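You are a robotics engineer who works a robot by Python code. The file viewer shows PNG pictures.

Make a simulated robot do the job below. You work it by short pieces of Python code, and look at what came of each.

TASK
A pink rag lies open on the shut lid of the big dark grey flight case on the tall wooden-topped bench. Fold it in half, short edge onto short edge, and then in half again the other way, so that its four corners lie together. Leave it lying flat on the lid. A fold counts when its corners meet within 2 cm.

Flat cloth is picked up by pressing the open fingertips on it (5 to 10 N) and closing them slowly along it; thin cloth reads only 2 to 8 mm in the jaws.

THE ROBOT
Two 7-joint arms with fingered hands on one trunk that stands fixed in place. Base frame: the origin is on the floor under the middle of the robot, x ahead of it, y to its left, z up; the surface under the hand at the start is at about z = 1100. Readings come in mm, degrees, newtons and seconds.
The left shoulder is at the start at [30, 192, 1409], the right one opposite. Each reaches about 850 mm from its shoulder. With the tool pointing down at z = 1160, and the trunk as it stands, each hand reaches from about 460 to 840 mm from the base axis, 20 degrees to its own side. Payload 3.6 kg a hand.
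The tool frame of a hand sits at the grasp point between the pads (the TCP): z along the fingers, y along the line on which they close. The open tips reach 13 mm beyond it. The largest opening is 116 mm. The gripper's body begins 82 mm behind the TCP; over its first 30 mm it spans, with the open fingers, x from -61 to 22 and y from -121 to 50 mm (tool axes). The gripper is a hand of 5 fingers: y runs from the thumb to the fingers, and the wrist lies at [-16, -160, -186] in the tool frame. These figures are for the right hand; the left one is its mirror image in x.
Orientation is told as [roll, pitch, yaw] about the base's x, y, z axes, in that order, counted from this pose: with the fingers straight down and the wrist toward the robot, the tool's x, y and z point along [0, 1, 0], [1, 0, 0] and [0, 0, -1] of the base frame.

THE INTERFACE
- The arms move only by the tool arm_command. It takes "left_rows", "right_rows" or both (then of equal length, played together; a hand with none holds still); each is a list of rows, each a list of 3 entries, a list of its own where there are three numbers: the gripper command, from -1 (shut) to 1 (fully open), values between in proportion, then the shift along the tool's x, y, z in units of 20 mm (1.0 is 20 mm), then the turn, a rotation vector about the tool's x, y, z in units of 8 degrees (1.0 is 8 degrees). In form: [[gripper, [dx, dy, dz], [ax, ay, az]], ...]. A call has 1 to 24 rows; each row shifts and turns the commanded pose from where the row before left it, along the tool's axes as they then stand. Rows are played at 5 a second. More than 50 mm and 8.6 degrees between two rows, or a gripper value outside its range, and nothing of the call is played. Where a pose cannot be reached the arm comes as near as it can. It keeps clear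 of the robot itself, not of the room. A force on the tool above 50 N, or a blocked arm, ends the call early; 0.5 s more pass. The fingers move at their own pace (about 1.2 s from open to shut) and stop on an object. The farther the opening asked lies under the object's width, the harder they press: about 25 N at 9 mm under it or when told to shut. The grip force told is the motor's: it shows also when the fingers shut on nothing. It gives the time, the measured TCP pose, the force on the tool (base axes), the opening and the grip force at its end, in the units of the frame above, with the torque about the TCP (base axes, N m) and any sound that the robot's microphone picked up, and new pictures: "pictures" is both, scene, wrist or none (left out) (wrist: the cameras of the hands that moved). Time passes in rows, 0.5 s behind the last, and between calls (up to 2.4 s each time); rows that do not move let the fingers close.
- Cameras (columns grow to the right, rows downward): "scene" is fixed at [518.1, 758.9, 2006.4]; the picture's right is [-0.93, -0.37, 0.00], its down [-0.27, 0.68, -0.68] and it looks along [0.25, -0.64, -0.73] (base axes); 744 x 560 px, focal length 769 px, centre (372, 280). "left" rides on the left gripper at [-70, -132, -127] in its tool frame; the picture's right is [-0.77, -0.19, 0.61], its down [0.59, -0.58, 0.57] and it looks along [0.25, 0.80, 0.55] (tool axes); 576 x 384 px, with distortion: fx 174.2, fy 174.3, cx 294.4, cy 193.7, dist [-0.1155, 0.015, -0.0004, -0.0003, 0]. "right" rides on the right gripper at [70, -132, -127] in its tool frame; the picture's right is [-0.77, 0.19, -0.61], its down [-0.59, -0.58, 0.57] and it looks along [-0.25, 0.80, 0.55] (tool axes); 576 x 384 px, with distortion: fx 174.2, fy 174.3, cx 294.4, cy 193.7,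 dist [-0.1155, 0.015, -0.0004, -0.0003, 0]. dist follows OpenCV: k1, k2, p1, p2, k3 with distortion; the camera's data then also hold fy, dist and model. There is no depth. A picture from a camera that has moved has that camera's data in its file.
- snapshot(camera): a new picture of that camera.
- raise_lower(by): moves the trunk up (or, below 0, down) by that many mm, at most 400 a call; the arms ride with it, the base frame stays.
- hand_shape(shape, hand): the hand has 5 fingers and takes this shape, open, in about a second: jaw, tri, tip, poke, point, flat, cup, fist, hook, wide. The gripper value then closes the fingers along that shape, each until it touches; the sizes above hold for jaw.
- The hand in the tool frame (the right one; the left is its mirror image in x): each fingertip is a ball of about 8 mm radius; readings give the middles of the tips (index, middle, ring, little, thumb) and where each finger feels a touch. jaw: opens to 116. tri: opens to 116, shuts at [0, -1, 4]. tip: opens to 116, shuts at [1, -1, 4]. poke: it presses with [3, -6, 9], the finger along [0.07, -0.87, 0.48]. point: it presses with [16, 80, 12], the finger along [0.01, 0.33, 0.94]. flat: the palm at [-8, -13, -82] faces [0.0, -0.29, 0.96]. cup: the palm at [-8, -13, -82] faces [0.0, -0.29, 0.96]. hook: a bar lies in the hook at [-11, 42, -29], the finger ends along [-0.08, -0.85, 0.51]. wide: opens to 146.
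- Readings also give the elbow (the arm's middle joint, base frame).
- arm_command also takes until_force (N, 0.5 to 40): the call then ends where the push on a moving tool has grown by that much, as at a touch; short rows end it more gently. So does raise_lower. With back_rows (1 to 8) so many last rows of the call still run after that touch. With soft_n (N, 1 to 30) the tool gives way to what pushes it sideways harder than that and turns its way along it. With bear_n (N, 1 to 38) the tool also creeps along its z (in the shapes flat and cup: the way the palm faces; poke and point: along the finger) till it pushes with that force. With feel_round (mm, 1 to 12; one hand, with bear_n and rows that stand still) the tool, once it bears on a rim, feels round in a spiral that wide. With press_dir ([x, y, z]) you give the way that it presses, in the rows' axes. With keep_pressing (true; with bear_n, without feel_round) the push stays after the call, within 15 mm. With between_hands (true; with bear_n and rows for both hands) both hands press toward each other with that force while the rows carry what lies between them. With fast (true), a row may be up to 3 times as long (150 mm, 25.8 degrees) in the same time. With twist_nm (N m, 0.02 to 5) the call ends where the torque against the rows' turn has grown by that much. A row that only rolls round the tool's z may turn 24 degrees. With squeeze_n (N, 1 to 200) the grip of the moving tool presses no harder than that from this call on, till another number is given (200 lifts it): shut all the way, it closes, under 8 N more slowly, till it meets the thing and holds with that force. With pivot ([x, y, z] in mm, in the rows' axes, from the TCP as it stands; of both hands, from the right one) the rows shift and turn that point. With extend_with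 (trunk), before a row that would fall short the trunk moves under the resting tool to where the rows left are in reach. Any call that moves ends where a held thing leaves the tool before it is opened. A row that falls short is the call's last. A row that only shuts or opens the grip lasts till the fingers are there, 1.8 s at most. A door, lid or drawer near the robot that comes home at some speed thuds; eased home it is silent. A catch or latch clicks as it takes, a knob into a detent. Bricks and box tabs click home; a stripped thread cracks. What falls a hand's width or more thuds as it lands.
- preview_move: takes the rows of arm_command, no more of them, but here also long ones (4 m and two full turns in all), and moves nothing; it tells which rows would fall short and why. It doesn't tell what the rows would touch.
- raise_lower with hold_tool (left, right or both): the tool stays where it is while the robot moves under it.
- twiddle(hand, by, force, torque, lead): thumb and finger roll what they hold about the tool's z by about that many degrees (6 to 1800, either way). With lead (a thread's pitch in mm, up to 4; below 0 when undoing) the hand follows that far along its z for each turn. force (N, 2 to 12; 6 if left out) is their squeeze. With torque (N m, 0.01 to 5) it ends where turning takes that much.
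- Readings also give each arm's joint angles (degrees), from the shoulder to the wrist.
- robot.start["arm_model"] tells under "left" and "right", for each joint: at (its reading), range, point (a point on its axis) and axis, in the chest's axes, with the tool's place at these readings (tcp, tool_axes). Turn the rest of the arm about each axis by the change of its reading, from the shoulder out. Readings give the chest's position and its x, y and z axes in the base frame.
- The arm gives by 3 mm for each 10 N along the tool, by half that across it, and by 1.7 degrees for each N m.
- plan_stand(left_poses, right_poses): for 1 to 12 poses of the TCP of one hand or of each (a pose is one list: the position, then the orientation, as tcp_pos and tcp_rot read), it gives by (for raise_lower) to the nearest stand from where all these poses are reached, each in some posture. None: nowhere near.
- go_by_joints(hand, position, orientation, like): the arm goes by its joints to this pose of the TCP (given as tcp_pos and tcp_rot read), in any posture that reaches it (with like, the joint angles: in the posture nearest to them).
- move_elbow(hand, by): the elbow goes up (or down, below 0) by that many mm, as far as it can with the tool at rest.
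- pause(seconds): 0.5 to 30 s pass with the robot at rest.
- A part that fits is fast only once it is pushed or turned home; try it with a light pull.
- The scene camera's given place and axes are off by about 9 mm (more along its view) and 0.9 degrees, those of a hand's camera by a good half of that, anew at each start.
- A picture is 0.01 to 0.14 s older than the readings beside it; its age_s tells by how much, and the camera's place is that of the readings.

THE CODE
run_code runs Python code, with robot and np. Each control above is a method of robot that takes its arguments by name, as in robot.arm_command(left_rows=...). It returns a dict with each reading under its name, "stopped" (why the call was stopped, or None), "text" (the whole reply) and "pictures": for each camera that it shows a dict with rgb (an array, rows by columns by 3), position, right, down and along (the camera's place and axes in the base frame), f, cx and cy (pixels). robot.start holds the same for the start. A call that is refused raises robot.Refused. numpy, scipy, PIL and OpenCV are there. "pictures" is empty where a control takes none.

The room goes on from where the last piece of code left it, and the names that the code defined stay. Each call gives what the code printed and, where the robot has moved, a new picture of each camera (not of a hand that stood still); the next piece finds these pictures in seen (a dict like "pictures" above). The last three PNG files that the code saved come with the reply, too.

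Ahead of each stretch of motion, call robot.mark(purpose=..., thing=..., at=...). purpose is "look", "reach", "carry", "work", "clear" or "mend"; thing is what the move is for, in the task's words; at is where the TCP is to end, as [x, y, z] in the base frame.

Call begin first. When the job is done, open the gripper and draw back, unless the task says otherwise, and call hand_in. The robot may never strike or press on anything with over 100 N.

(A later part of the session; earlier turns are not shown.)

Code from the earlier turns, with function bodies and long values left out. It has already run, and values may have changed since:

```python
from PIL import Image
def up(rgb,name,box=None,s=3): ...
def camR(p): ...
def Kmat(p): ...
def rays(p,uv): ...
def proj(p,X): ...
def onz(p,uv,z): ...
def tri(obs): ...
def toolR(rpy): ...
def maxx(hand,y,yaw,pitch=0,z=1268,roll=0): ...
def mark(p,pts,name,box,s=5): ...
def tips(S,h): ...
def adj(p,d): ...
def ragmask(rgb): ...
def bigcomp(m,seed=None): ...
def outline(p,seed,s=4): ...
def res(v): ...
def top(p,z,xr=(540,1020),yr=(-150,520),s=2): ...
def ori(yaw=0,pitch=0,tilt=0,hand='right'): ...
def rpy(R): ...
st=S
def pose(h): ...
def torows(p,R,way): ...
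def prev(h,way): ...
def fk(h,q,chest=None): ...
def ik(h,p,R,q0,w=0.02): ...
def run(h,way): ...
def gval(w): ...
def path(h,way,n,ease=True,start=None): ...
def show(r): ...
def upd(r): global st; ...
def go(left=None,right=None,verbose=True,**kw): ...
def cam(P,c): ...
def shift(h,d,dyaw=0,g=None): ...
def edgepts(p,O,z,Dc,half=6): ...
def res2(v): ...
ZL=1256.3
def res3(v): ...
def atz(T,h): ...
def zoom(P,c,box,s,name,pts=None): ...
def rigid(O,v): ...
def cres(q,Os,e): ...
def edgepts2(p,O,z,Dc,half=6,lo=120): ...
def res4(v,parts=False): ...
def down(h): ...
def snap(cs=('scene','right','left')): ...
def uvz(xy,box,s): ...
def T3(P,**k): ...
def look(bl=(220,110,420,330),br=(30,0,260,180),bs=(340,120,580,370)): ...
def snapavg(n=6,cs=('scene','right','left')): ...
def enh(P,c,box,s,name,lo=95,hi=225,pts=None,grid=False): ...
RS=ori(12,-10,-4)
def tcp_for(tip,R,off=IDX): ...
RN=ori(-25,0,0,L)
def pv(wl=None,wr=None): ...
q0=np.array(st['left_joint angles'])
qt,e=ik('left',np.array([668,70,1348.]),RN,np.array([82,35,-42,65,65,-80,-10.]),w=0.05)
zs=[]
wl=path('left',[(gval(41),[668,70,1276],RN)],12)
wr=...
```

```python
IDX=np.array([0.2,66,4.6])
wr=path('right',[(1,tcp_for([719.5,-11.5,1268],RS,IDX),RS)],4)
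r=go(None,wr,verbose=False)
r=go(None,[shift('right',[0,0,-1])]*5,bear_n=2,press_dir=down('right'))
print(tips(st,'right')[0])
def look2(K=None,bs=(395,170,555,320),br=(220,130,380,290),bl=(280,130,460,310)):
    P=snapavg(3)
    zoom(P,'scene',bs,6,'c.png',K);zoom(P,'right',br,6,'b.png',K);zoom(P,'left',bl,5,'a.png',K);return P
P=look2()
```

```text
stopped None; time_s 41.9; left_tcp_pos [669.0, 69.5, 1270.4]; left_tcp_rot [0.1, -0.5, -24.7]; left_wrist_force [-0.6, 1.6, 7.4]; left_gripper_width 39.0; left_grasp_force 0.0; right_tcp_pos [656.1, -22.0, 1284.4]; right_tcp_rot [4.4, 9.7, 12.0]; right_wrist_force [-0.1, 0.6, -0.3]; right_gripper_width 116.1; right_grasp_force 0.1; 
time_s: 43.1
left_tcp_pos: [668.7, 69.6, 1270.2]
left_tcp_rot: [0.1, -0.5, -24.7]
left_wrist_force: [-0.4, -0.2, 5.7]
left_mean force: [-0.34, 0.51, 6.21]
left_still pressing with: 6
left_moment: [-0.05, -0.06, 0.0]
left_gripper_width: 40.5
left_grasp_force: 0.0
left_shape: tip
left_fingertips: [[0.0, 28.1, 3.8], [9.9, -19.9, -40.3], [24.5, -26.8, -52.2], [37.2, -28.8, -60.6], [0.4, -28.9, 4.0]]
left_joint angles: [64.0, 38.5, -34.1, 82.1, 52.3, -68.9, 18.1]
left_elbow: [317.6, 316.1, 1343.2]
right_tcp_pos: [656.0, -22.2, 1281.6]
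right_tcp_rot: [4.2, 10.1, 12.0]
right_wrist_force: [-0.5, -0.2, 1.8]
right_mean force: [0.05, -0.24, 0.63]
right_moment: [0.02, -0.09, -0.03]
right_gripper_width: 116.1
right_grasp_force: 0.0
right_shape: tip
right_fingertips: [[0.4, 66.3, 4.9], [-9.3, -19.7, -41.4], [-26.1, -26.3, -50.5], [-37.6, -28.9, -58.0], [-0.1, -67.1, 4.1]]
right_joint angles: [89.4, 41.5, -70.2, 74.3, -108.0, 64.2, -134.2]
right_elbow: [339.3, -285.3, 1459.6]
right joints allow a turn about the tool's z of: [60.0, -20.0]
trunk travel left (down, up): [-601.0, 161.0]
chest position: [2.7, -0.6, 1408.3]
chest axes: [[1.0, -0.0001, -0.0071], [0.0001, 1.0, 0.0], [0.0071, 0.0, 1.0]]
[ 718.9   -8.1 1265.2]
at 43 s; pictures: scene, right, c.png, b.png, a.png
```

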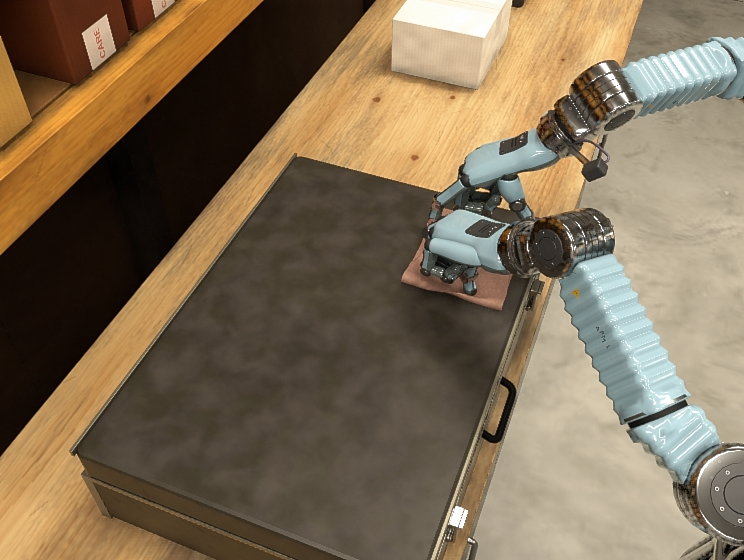

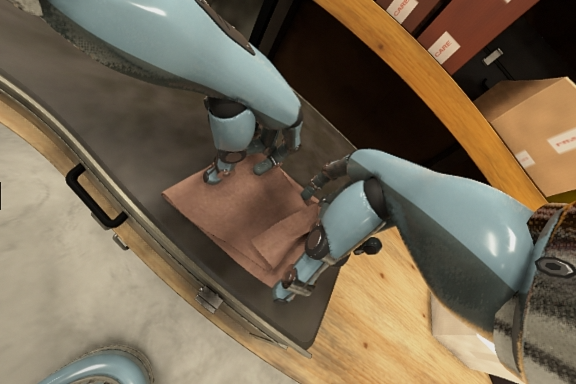

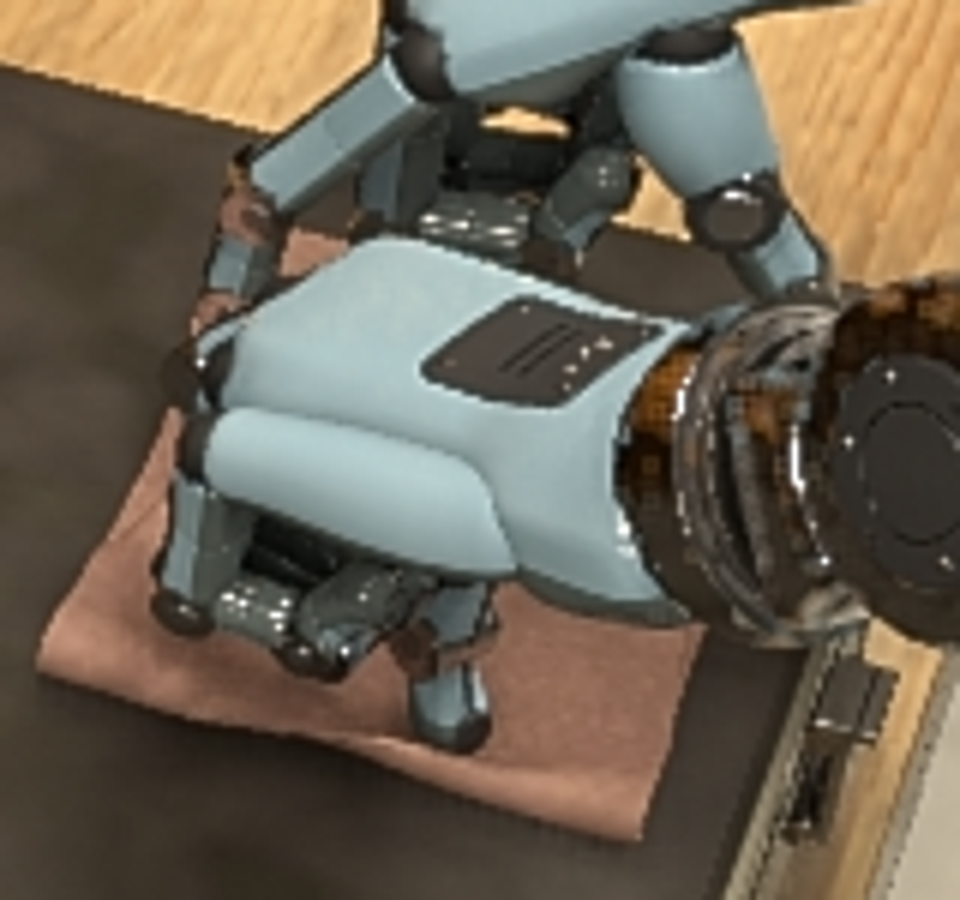

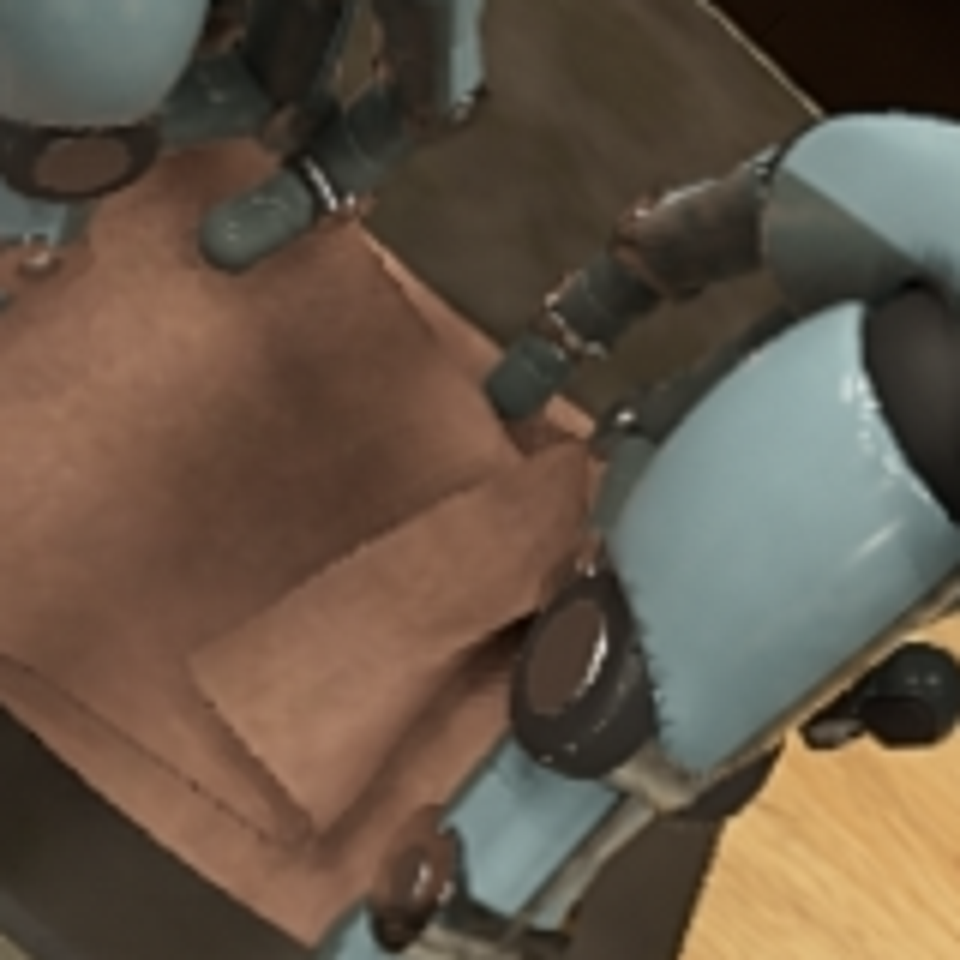

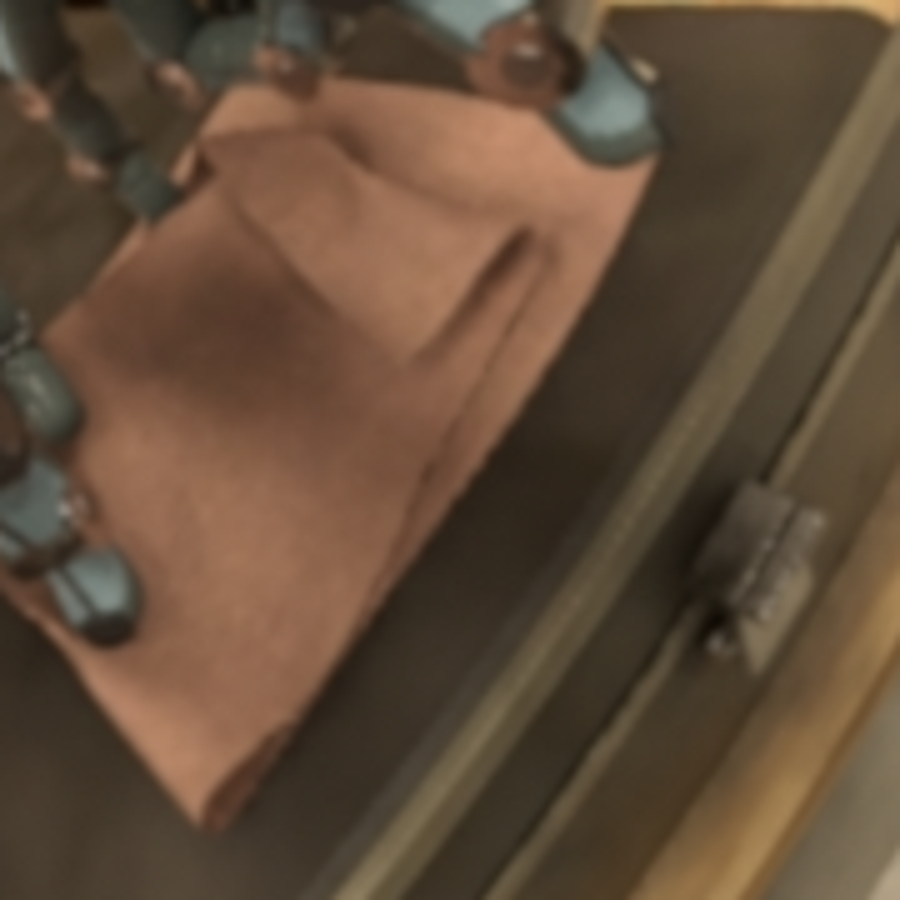

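```python
robot.mark(purpose='mend',thing='far corner of the pink rag',at=[670,-74,1281])
wr=path('right',[shift('right',[8,-27,-0.5])],7)
r=go(None,wr,bear_n=2,press_dir=down('right'),verbose=False);print(tips(st,'right')[0],r.get('right_touch'))
P=look2()
```

```text
stopped None; time_s 45.0; left_tcp_pos [666.7, 69.9, 1269.2]; left_tcp_rot [0.1, -0.6, -24.7]; left_wrist_force [0.1, 0.3, 5.4]; left_gripper_width 39.6; left_grasp_force 0.0; right_tcp_pos [664.1, -48.5, 1279.6]; right_tcp_rot [4.4, 9.9, 12.2]; right_wrist_force [0.0, 0.6, 2.2]; right_gripper_width 115.4; right_grasp_force 0.0; 
[ 726.5  -35.2 1263.7] None
at 45 s; pictures: scene, right, c.png, b.png, a.png
```

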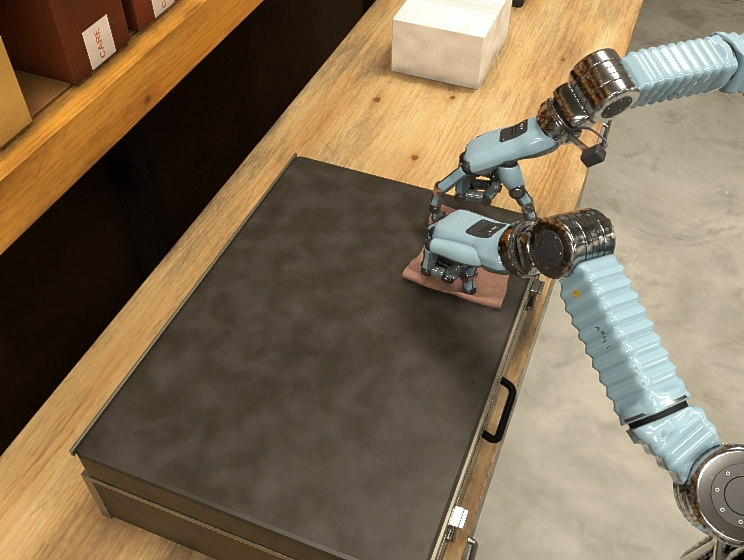

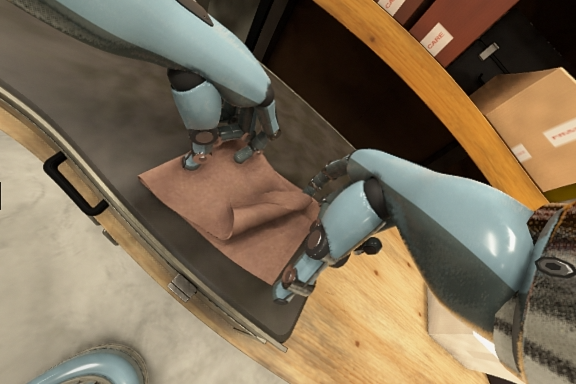

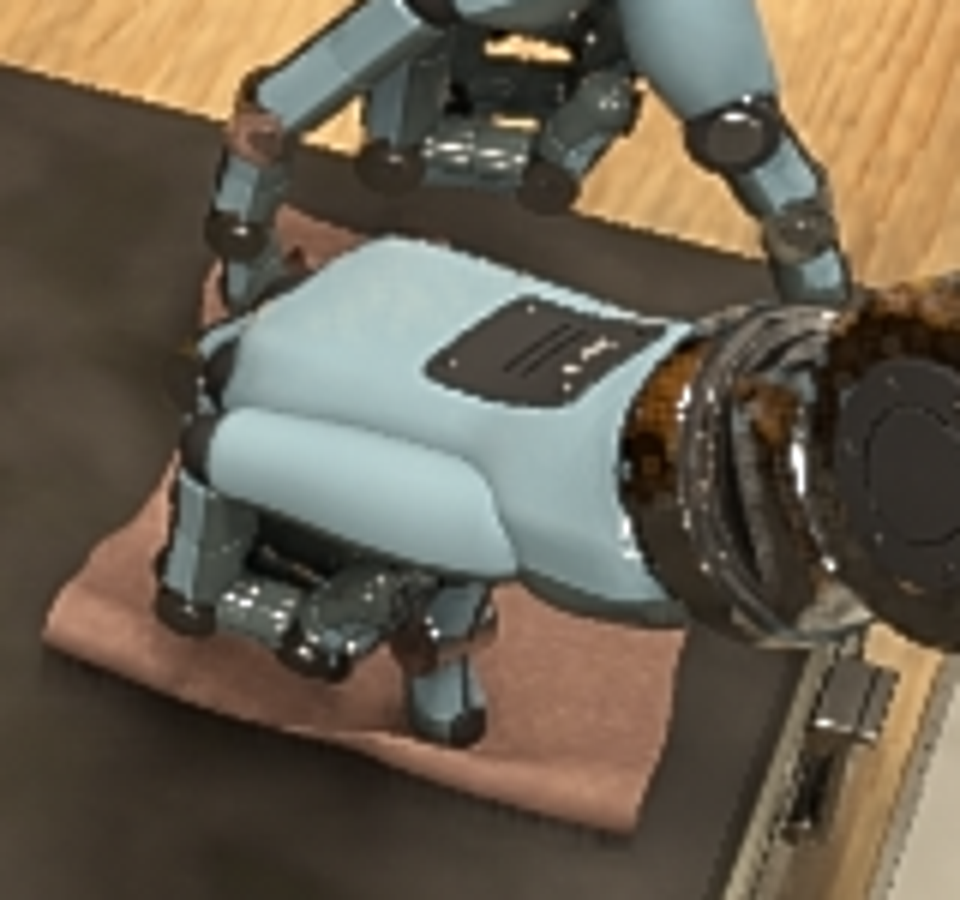

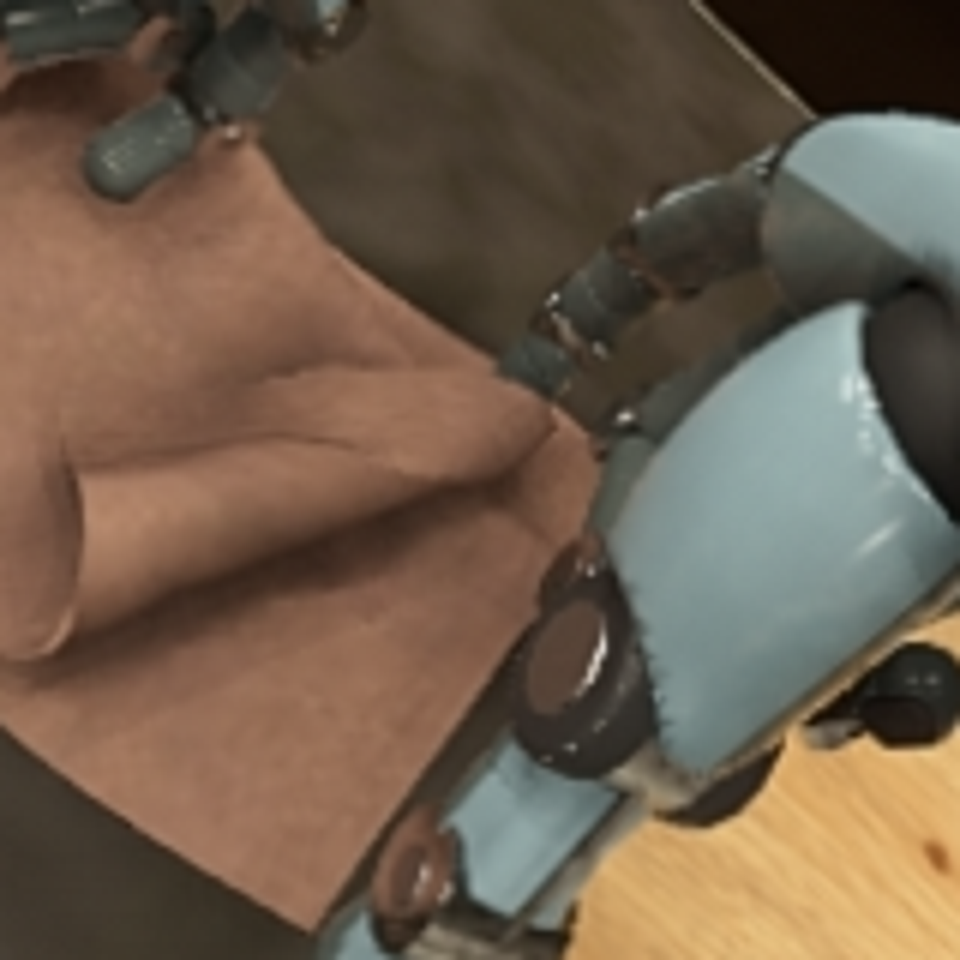

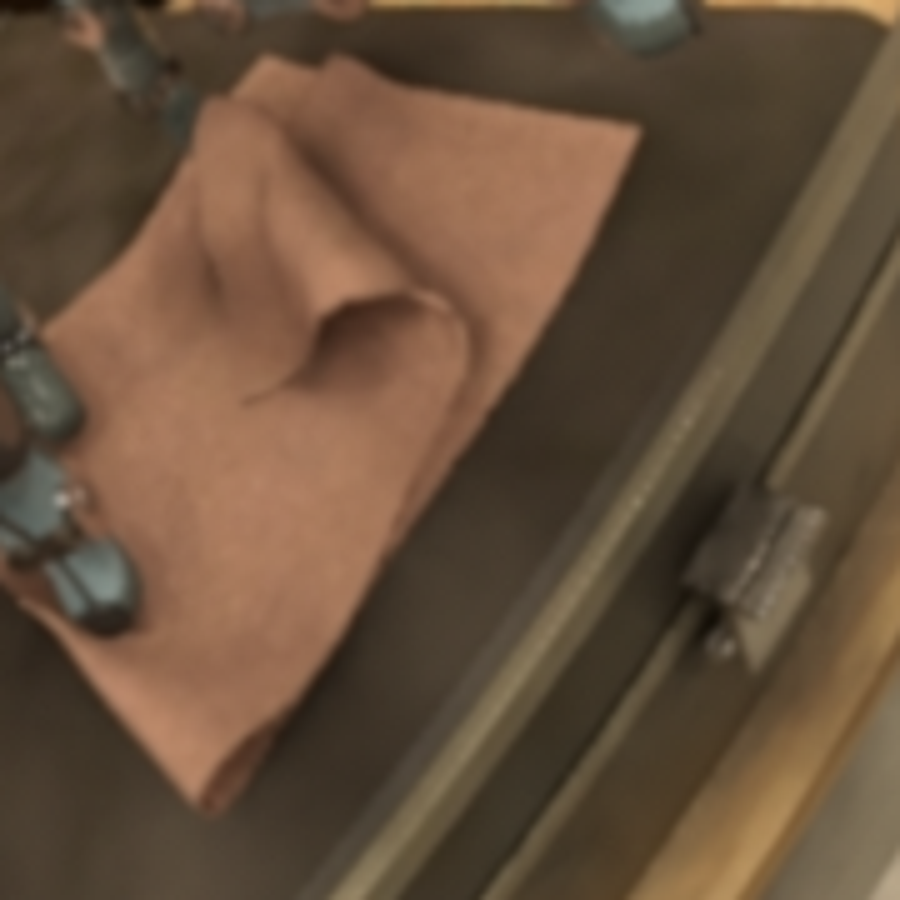

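```python
P7=P=snapavg(6)
bl=(280,130);br=(220,130)
for k,(l_,r_) in {'nearcorner':((245,405),(63,435)),'rolltop':((345,303),(82,500)),'rollfront':((462,325),(35,658)),'lownear':((642,128),(313,935)),'arch':((225,100),(552,420))}.items():
    print(k,T3(P,left=(l_,bl,5),right=(r_,br,6)))
print('low far',onz(cam(P,'left'),uvz((265,55),bl,5),ZL),'wrinkle',onz(cam(P,'left'),uvz((340,57),bl,5),ZL+6))
print('fold ends',onz(cam(P,'scene'),[uvz((44,640),(395,170),6),uvz((632,832),(395,170),6)],ZL+5))
enh(P,'left',(295,130,420,300),7,'a.png',lo=70,hi=200);enh(P,'right',(130,130,340,295),6,'b.png',lo=70,hi=200)
Image.fromarray(np.hstack([top(cam(P,c),ZL+2,(560,790),(-110,140),3) for c in ['right','left']])).save('t.png')
```

```text
nearcorner (array([ 649.3,   26.8, 1256.1]), np.float64(3.7))
rolltop (array([ 624.1,    8.5, 1282.8]), np.float64(1.0))
rollfront (array([ 607.9,   -1.4, 1269.8]), np.float64(0.3))
lownear (array([ 607.2,  -62.7, 1258.6]), np.float64(0.0))
arch (array([ 717.9,  -44.8, 1272.9]), np.float64(0.0))
low far [[ 743.   -79.5 1256.3]] wrinkle [[ 700.9  -74.1 1262.3]]
fold ends [[ 734.4   93.2 1261.3]
 [ 594.7   99.  1261.3]]
at 45 s; pictures: a.png, b.png, t.png
```

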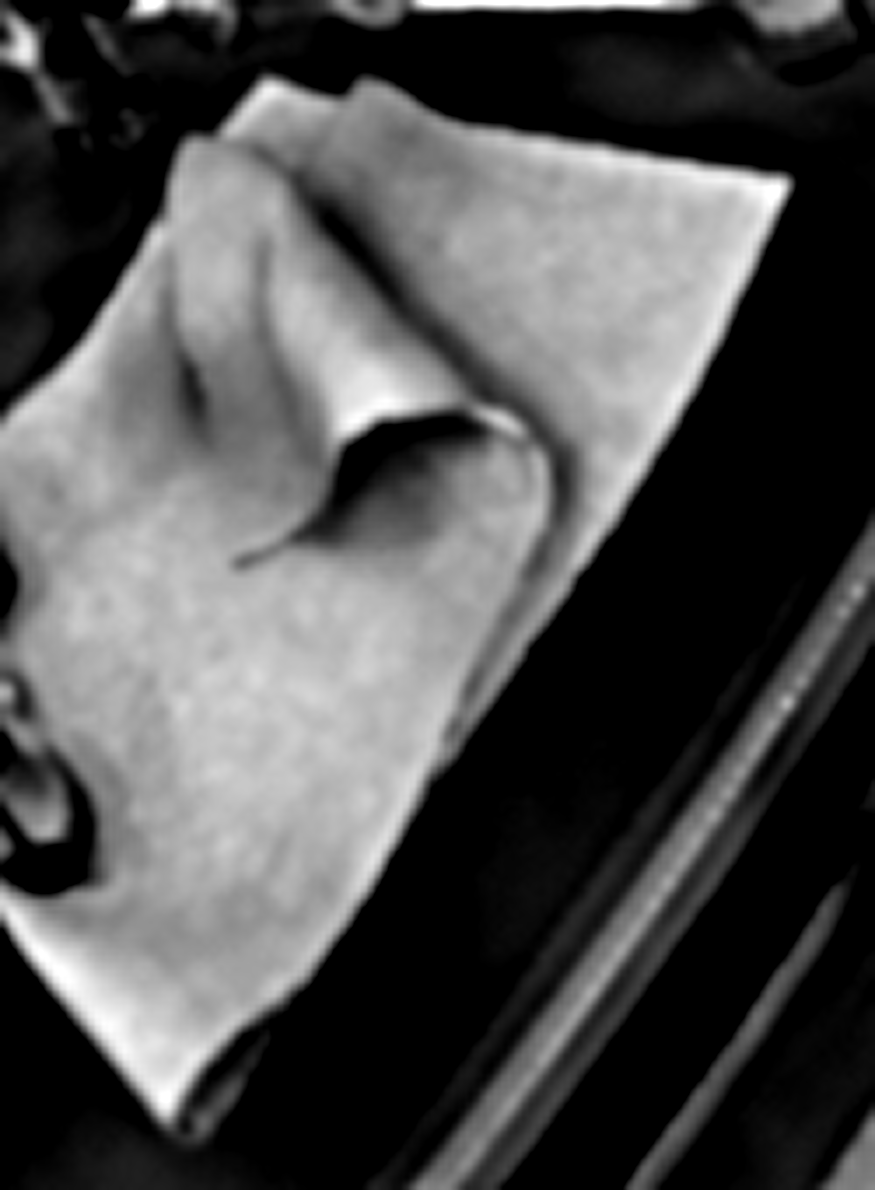

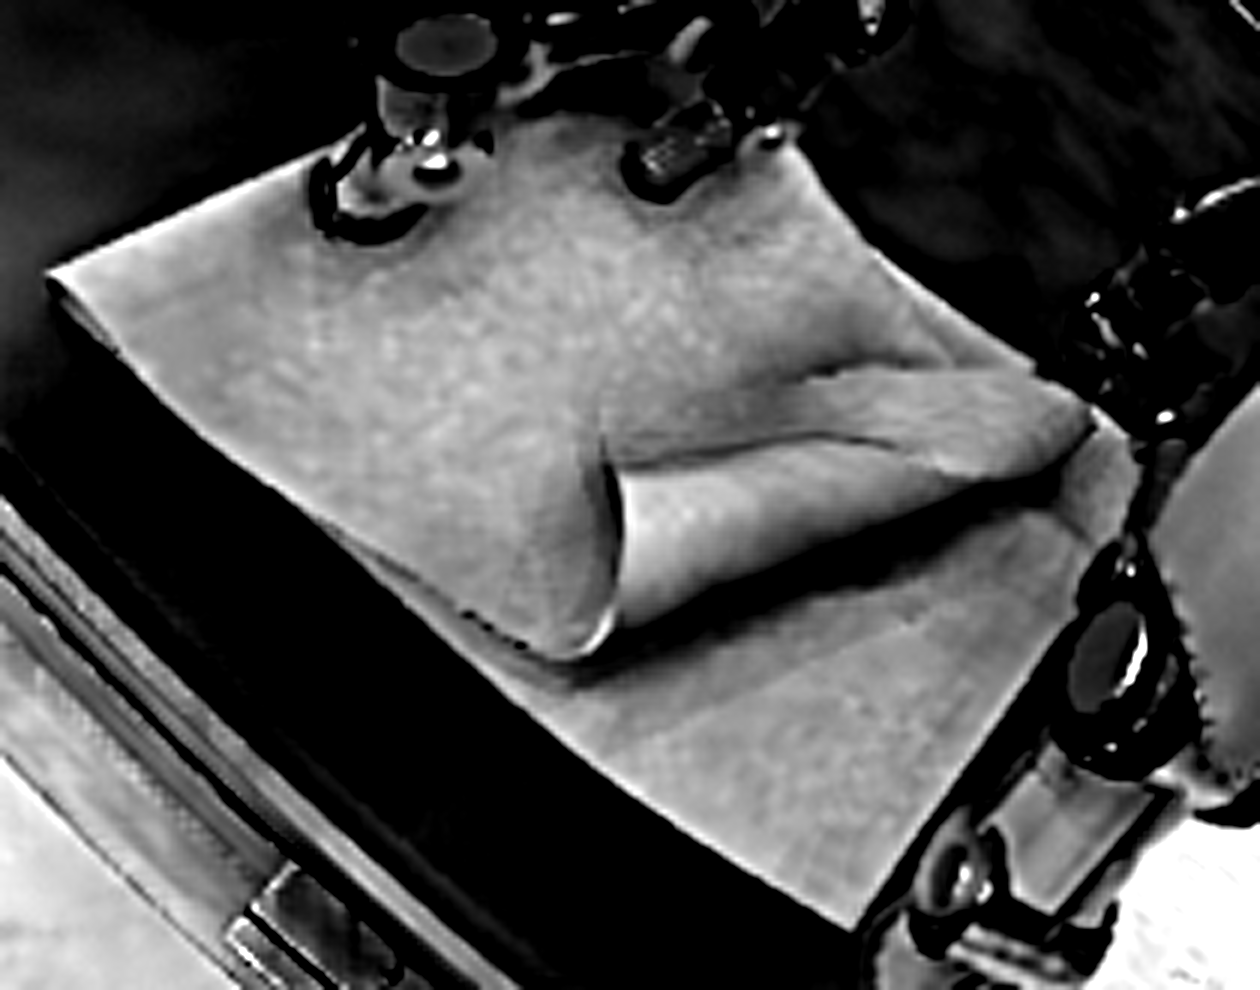

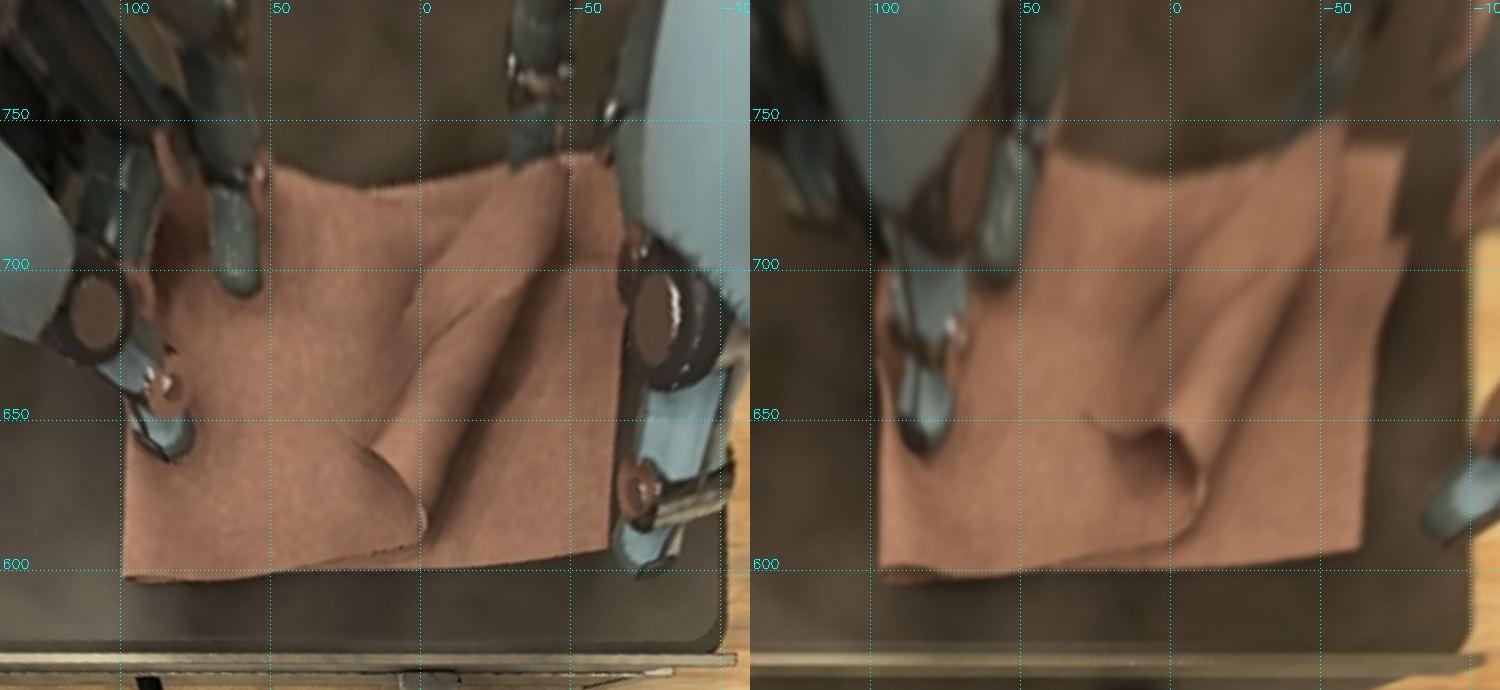

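```python
wr=path('right',[shift('right',[4,-20,0.3])],7)
r=go(None,wr,bear_n=1,press_dir=down('right'),verbose=False);print(tips(st,'right')[0],r.get('right_touch'))
def look3(bl=(295,120,430,300),br=(110,110,340,300)):
    P=snapavg(5)
    enh(P,'left',bl,6,'a.png',lo=60,hi=200);enh(P,'right',br,5,'b.png',lo=60,hi=200)
    Image.fromarray(np.hstack([top(cam(P,c),ZL+2,(560,790),(-110,140),2) for c in ['right','left','scene']])).save('t.png');return P
P=look3()
```

```text
stopped None; time_s 47.0; left_tcp_pos [667.2, 69.6, 1268.9]; left_tcp_rot [0.0, -0.5, -24.7]; left_wrist_force [-0.2, 0.5, 6.5]; left_gripper_width 41.2; left_grasp_force 0.1; right_tcp_pos [667.6, -69.6, 1282.6]; right_tcp_rot [4.4, 10.1, 12.1]; right_wrist_force [0.1, 0.9, 0.4]; right_gripper_width 116.1; right_grasp_force 0.0; 
[ 730.2  -55.3 1265.6] None
at 47 s; pictures: scene, right, a.png, b.png, t.png
```

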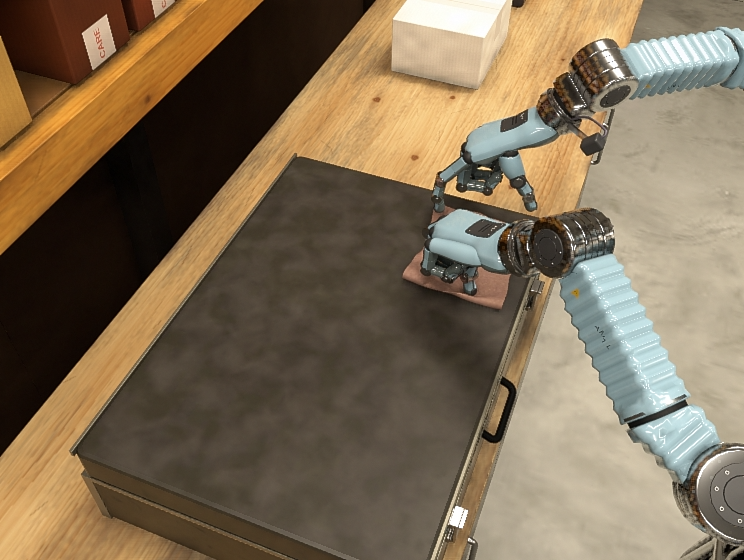

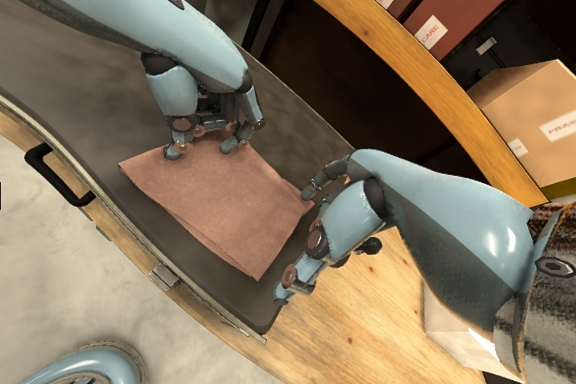

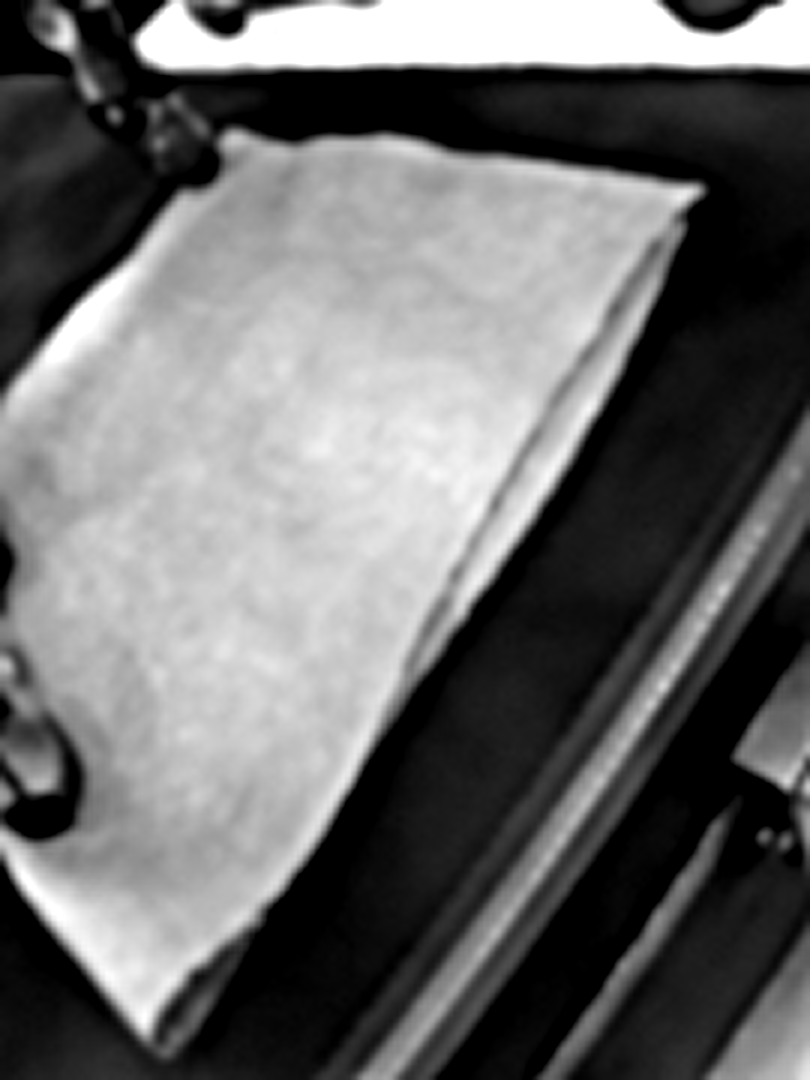

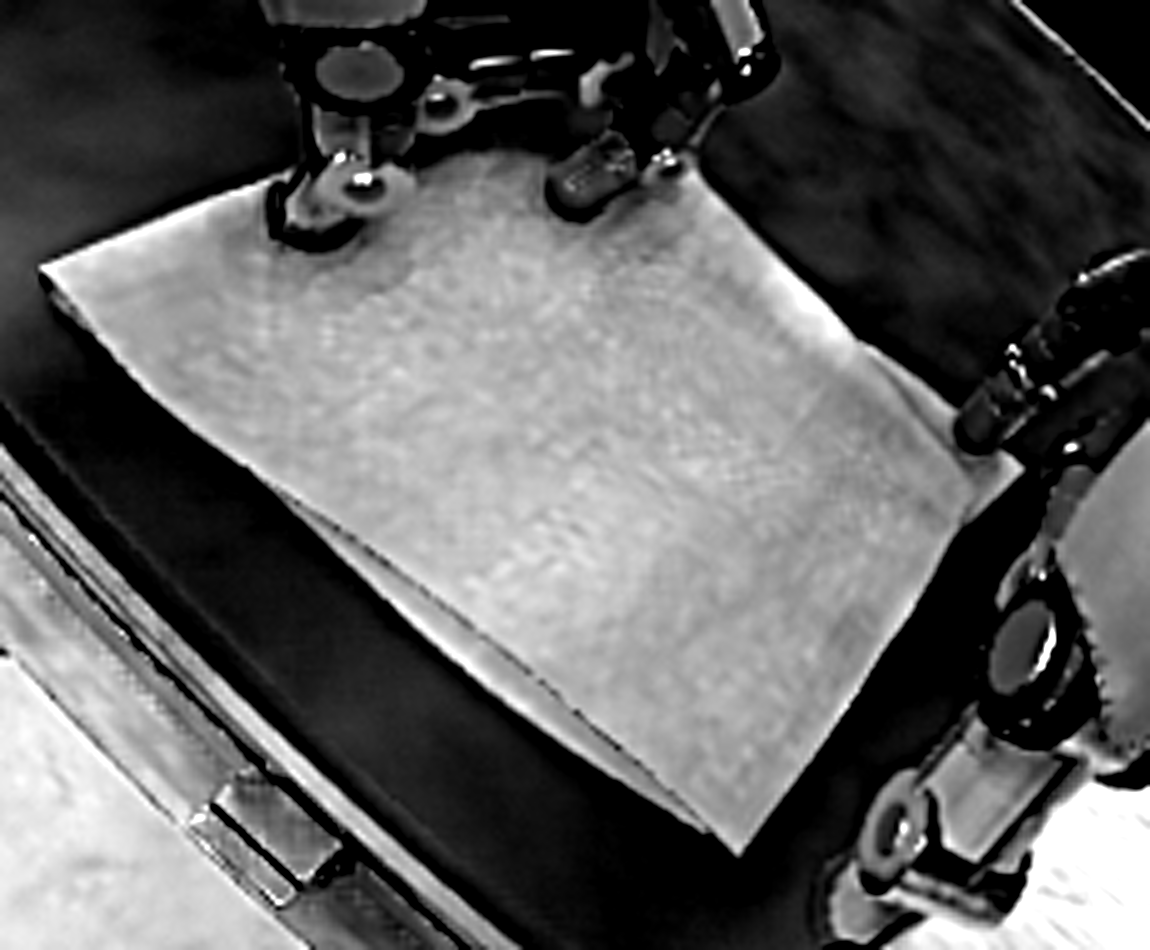

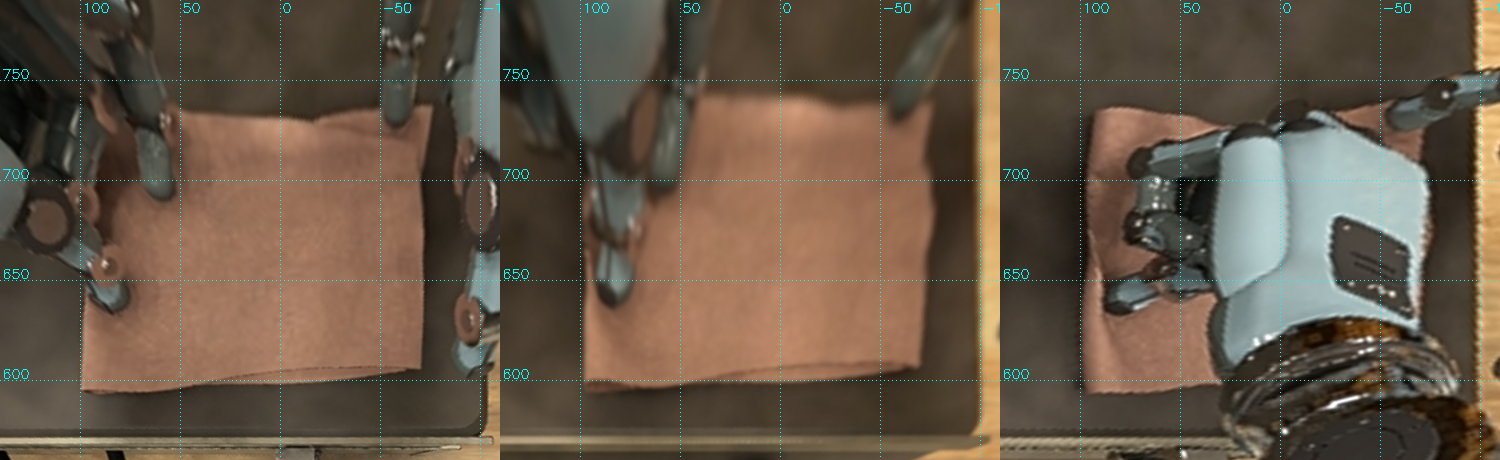

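```python
P8=P=snapavg(12)
zoom(P,'right',(255,155,335,245),12,'b.png');enh(P,'right',(255,155,335,245),12,'b2.png',lo=70,hi=180);enh(P,'left',(290,125,380,200),12,'a.png',lo=70,hi=190)
```

```text
at 47 s; pictures: b.png, b2.png, a.png
```

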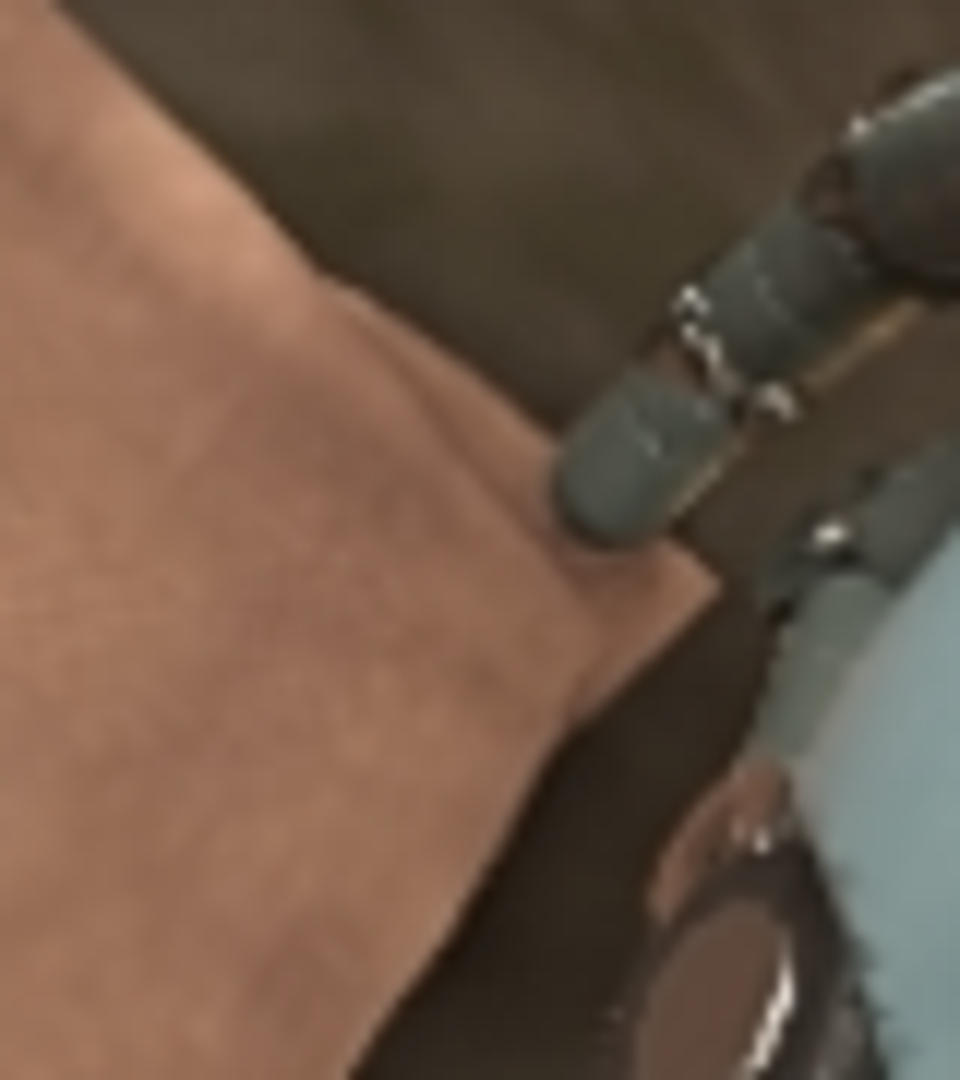

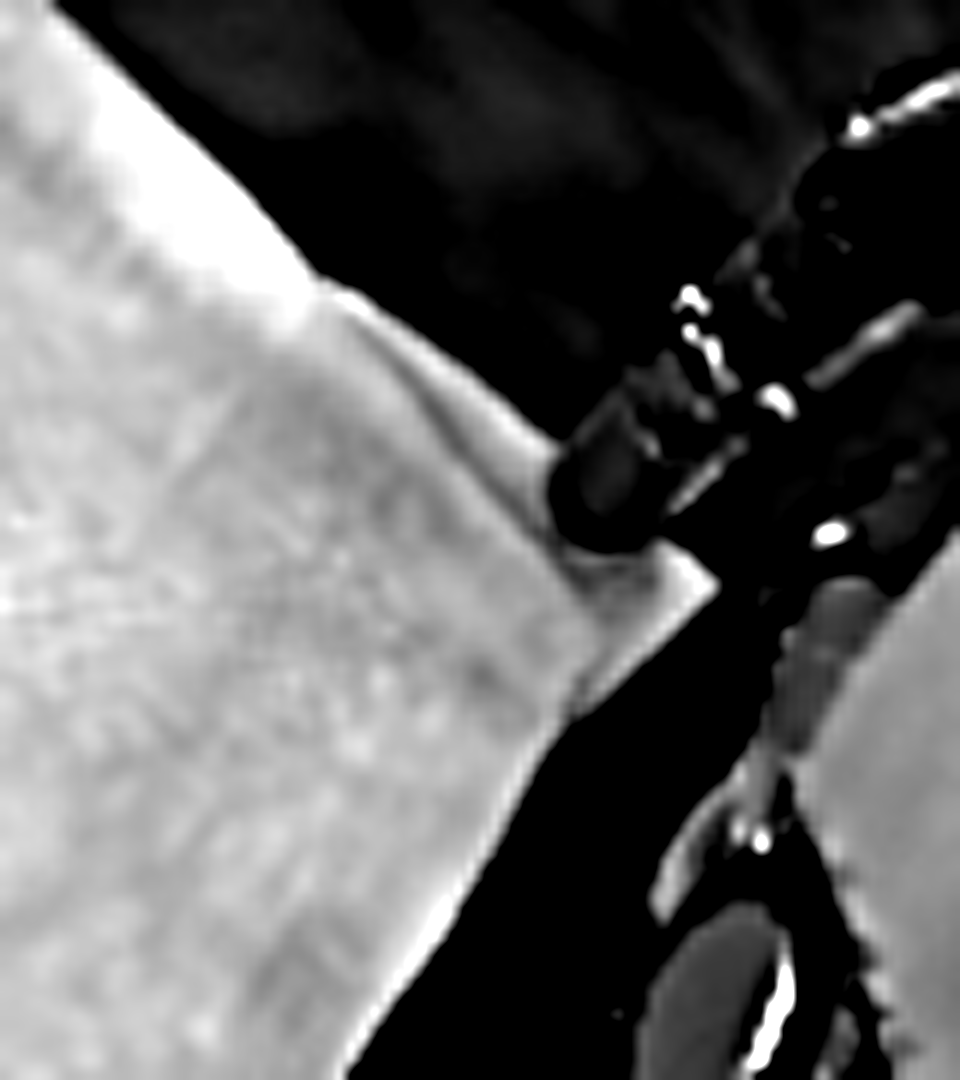

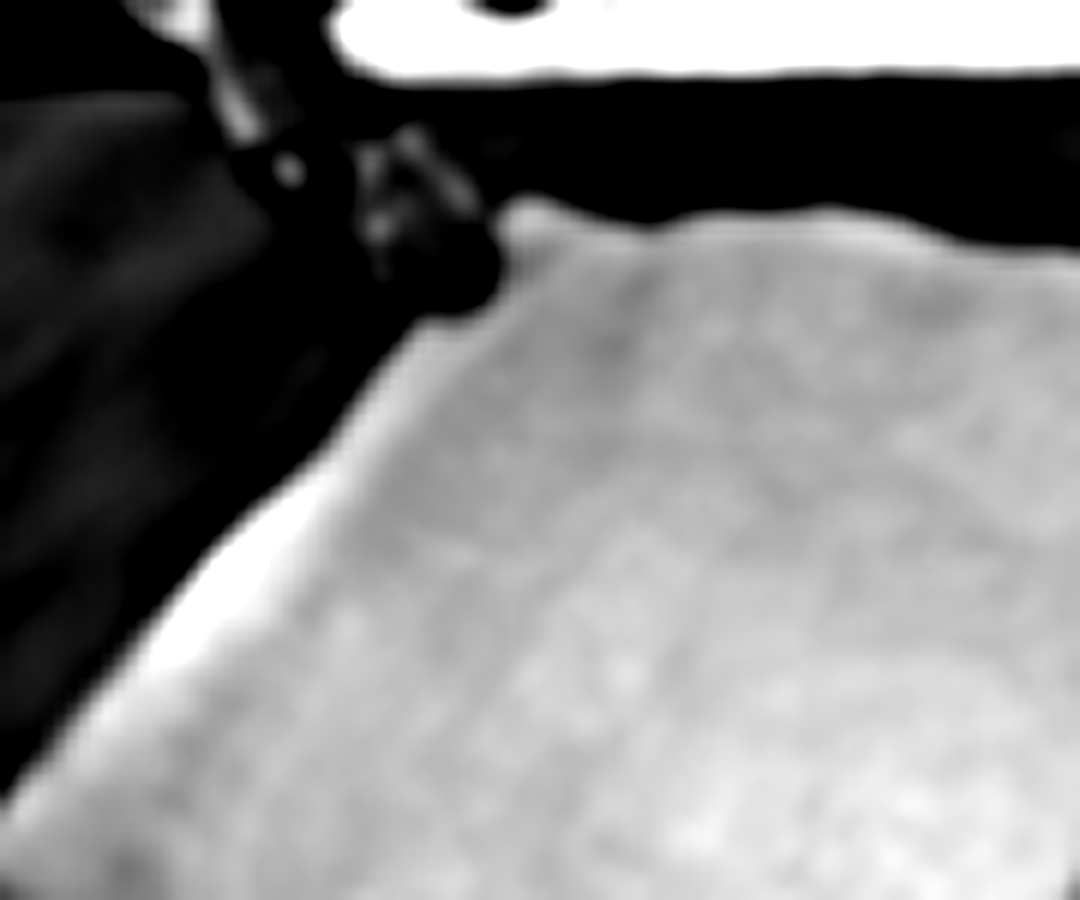

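```python
robot.mark(purpose='mend',thing='far corner of the pink rag',at=[690,-85,1310])
wr=path('right',[shift('right',[1,-1,14]),(gval(70),[688,-88,1312],ori(12,-6,-4))],6)
if pv(None,wr):
    r=go(None,wr,verbose=False)
    P9=P=snapavg(12)
    enh(P,'right',(200,140,320,270),8,'b2.png',lo=70,hi=190);enh(P,'left',(290,125,380,215),10,'a.png',lo=70,hi=190);zoom(P,'scene',(410,180,490,260),10,'c.png')
```

```text
['every row is in reach']
stopped None; time_s 48.8; left_tcp_pos [667.1, 69.6, 1269.2]; left_tcp_rot [0.1, -0.6, -24.7]; left_wrist_force [0.6, 0.0, 5.9]; left_gripper_width 39.8; left_grasp_force 0.0; right_tcp_pos [687.9, -88.9, 1310.6]; right_tcp_rot [4.0, 6.1, 11.9]; right_wrist_force [-0.7, -0.1, 0.5]; right_gripper_width 73.5; right_grasp_force 6.2;
at 49 s; pictures: scene, right, b2.png, a.png, c.png
```

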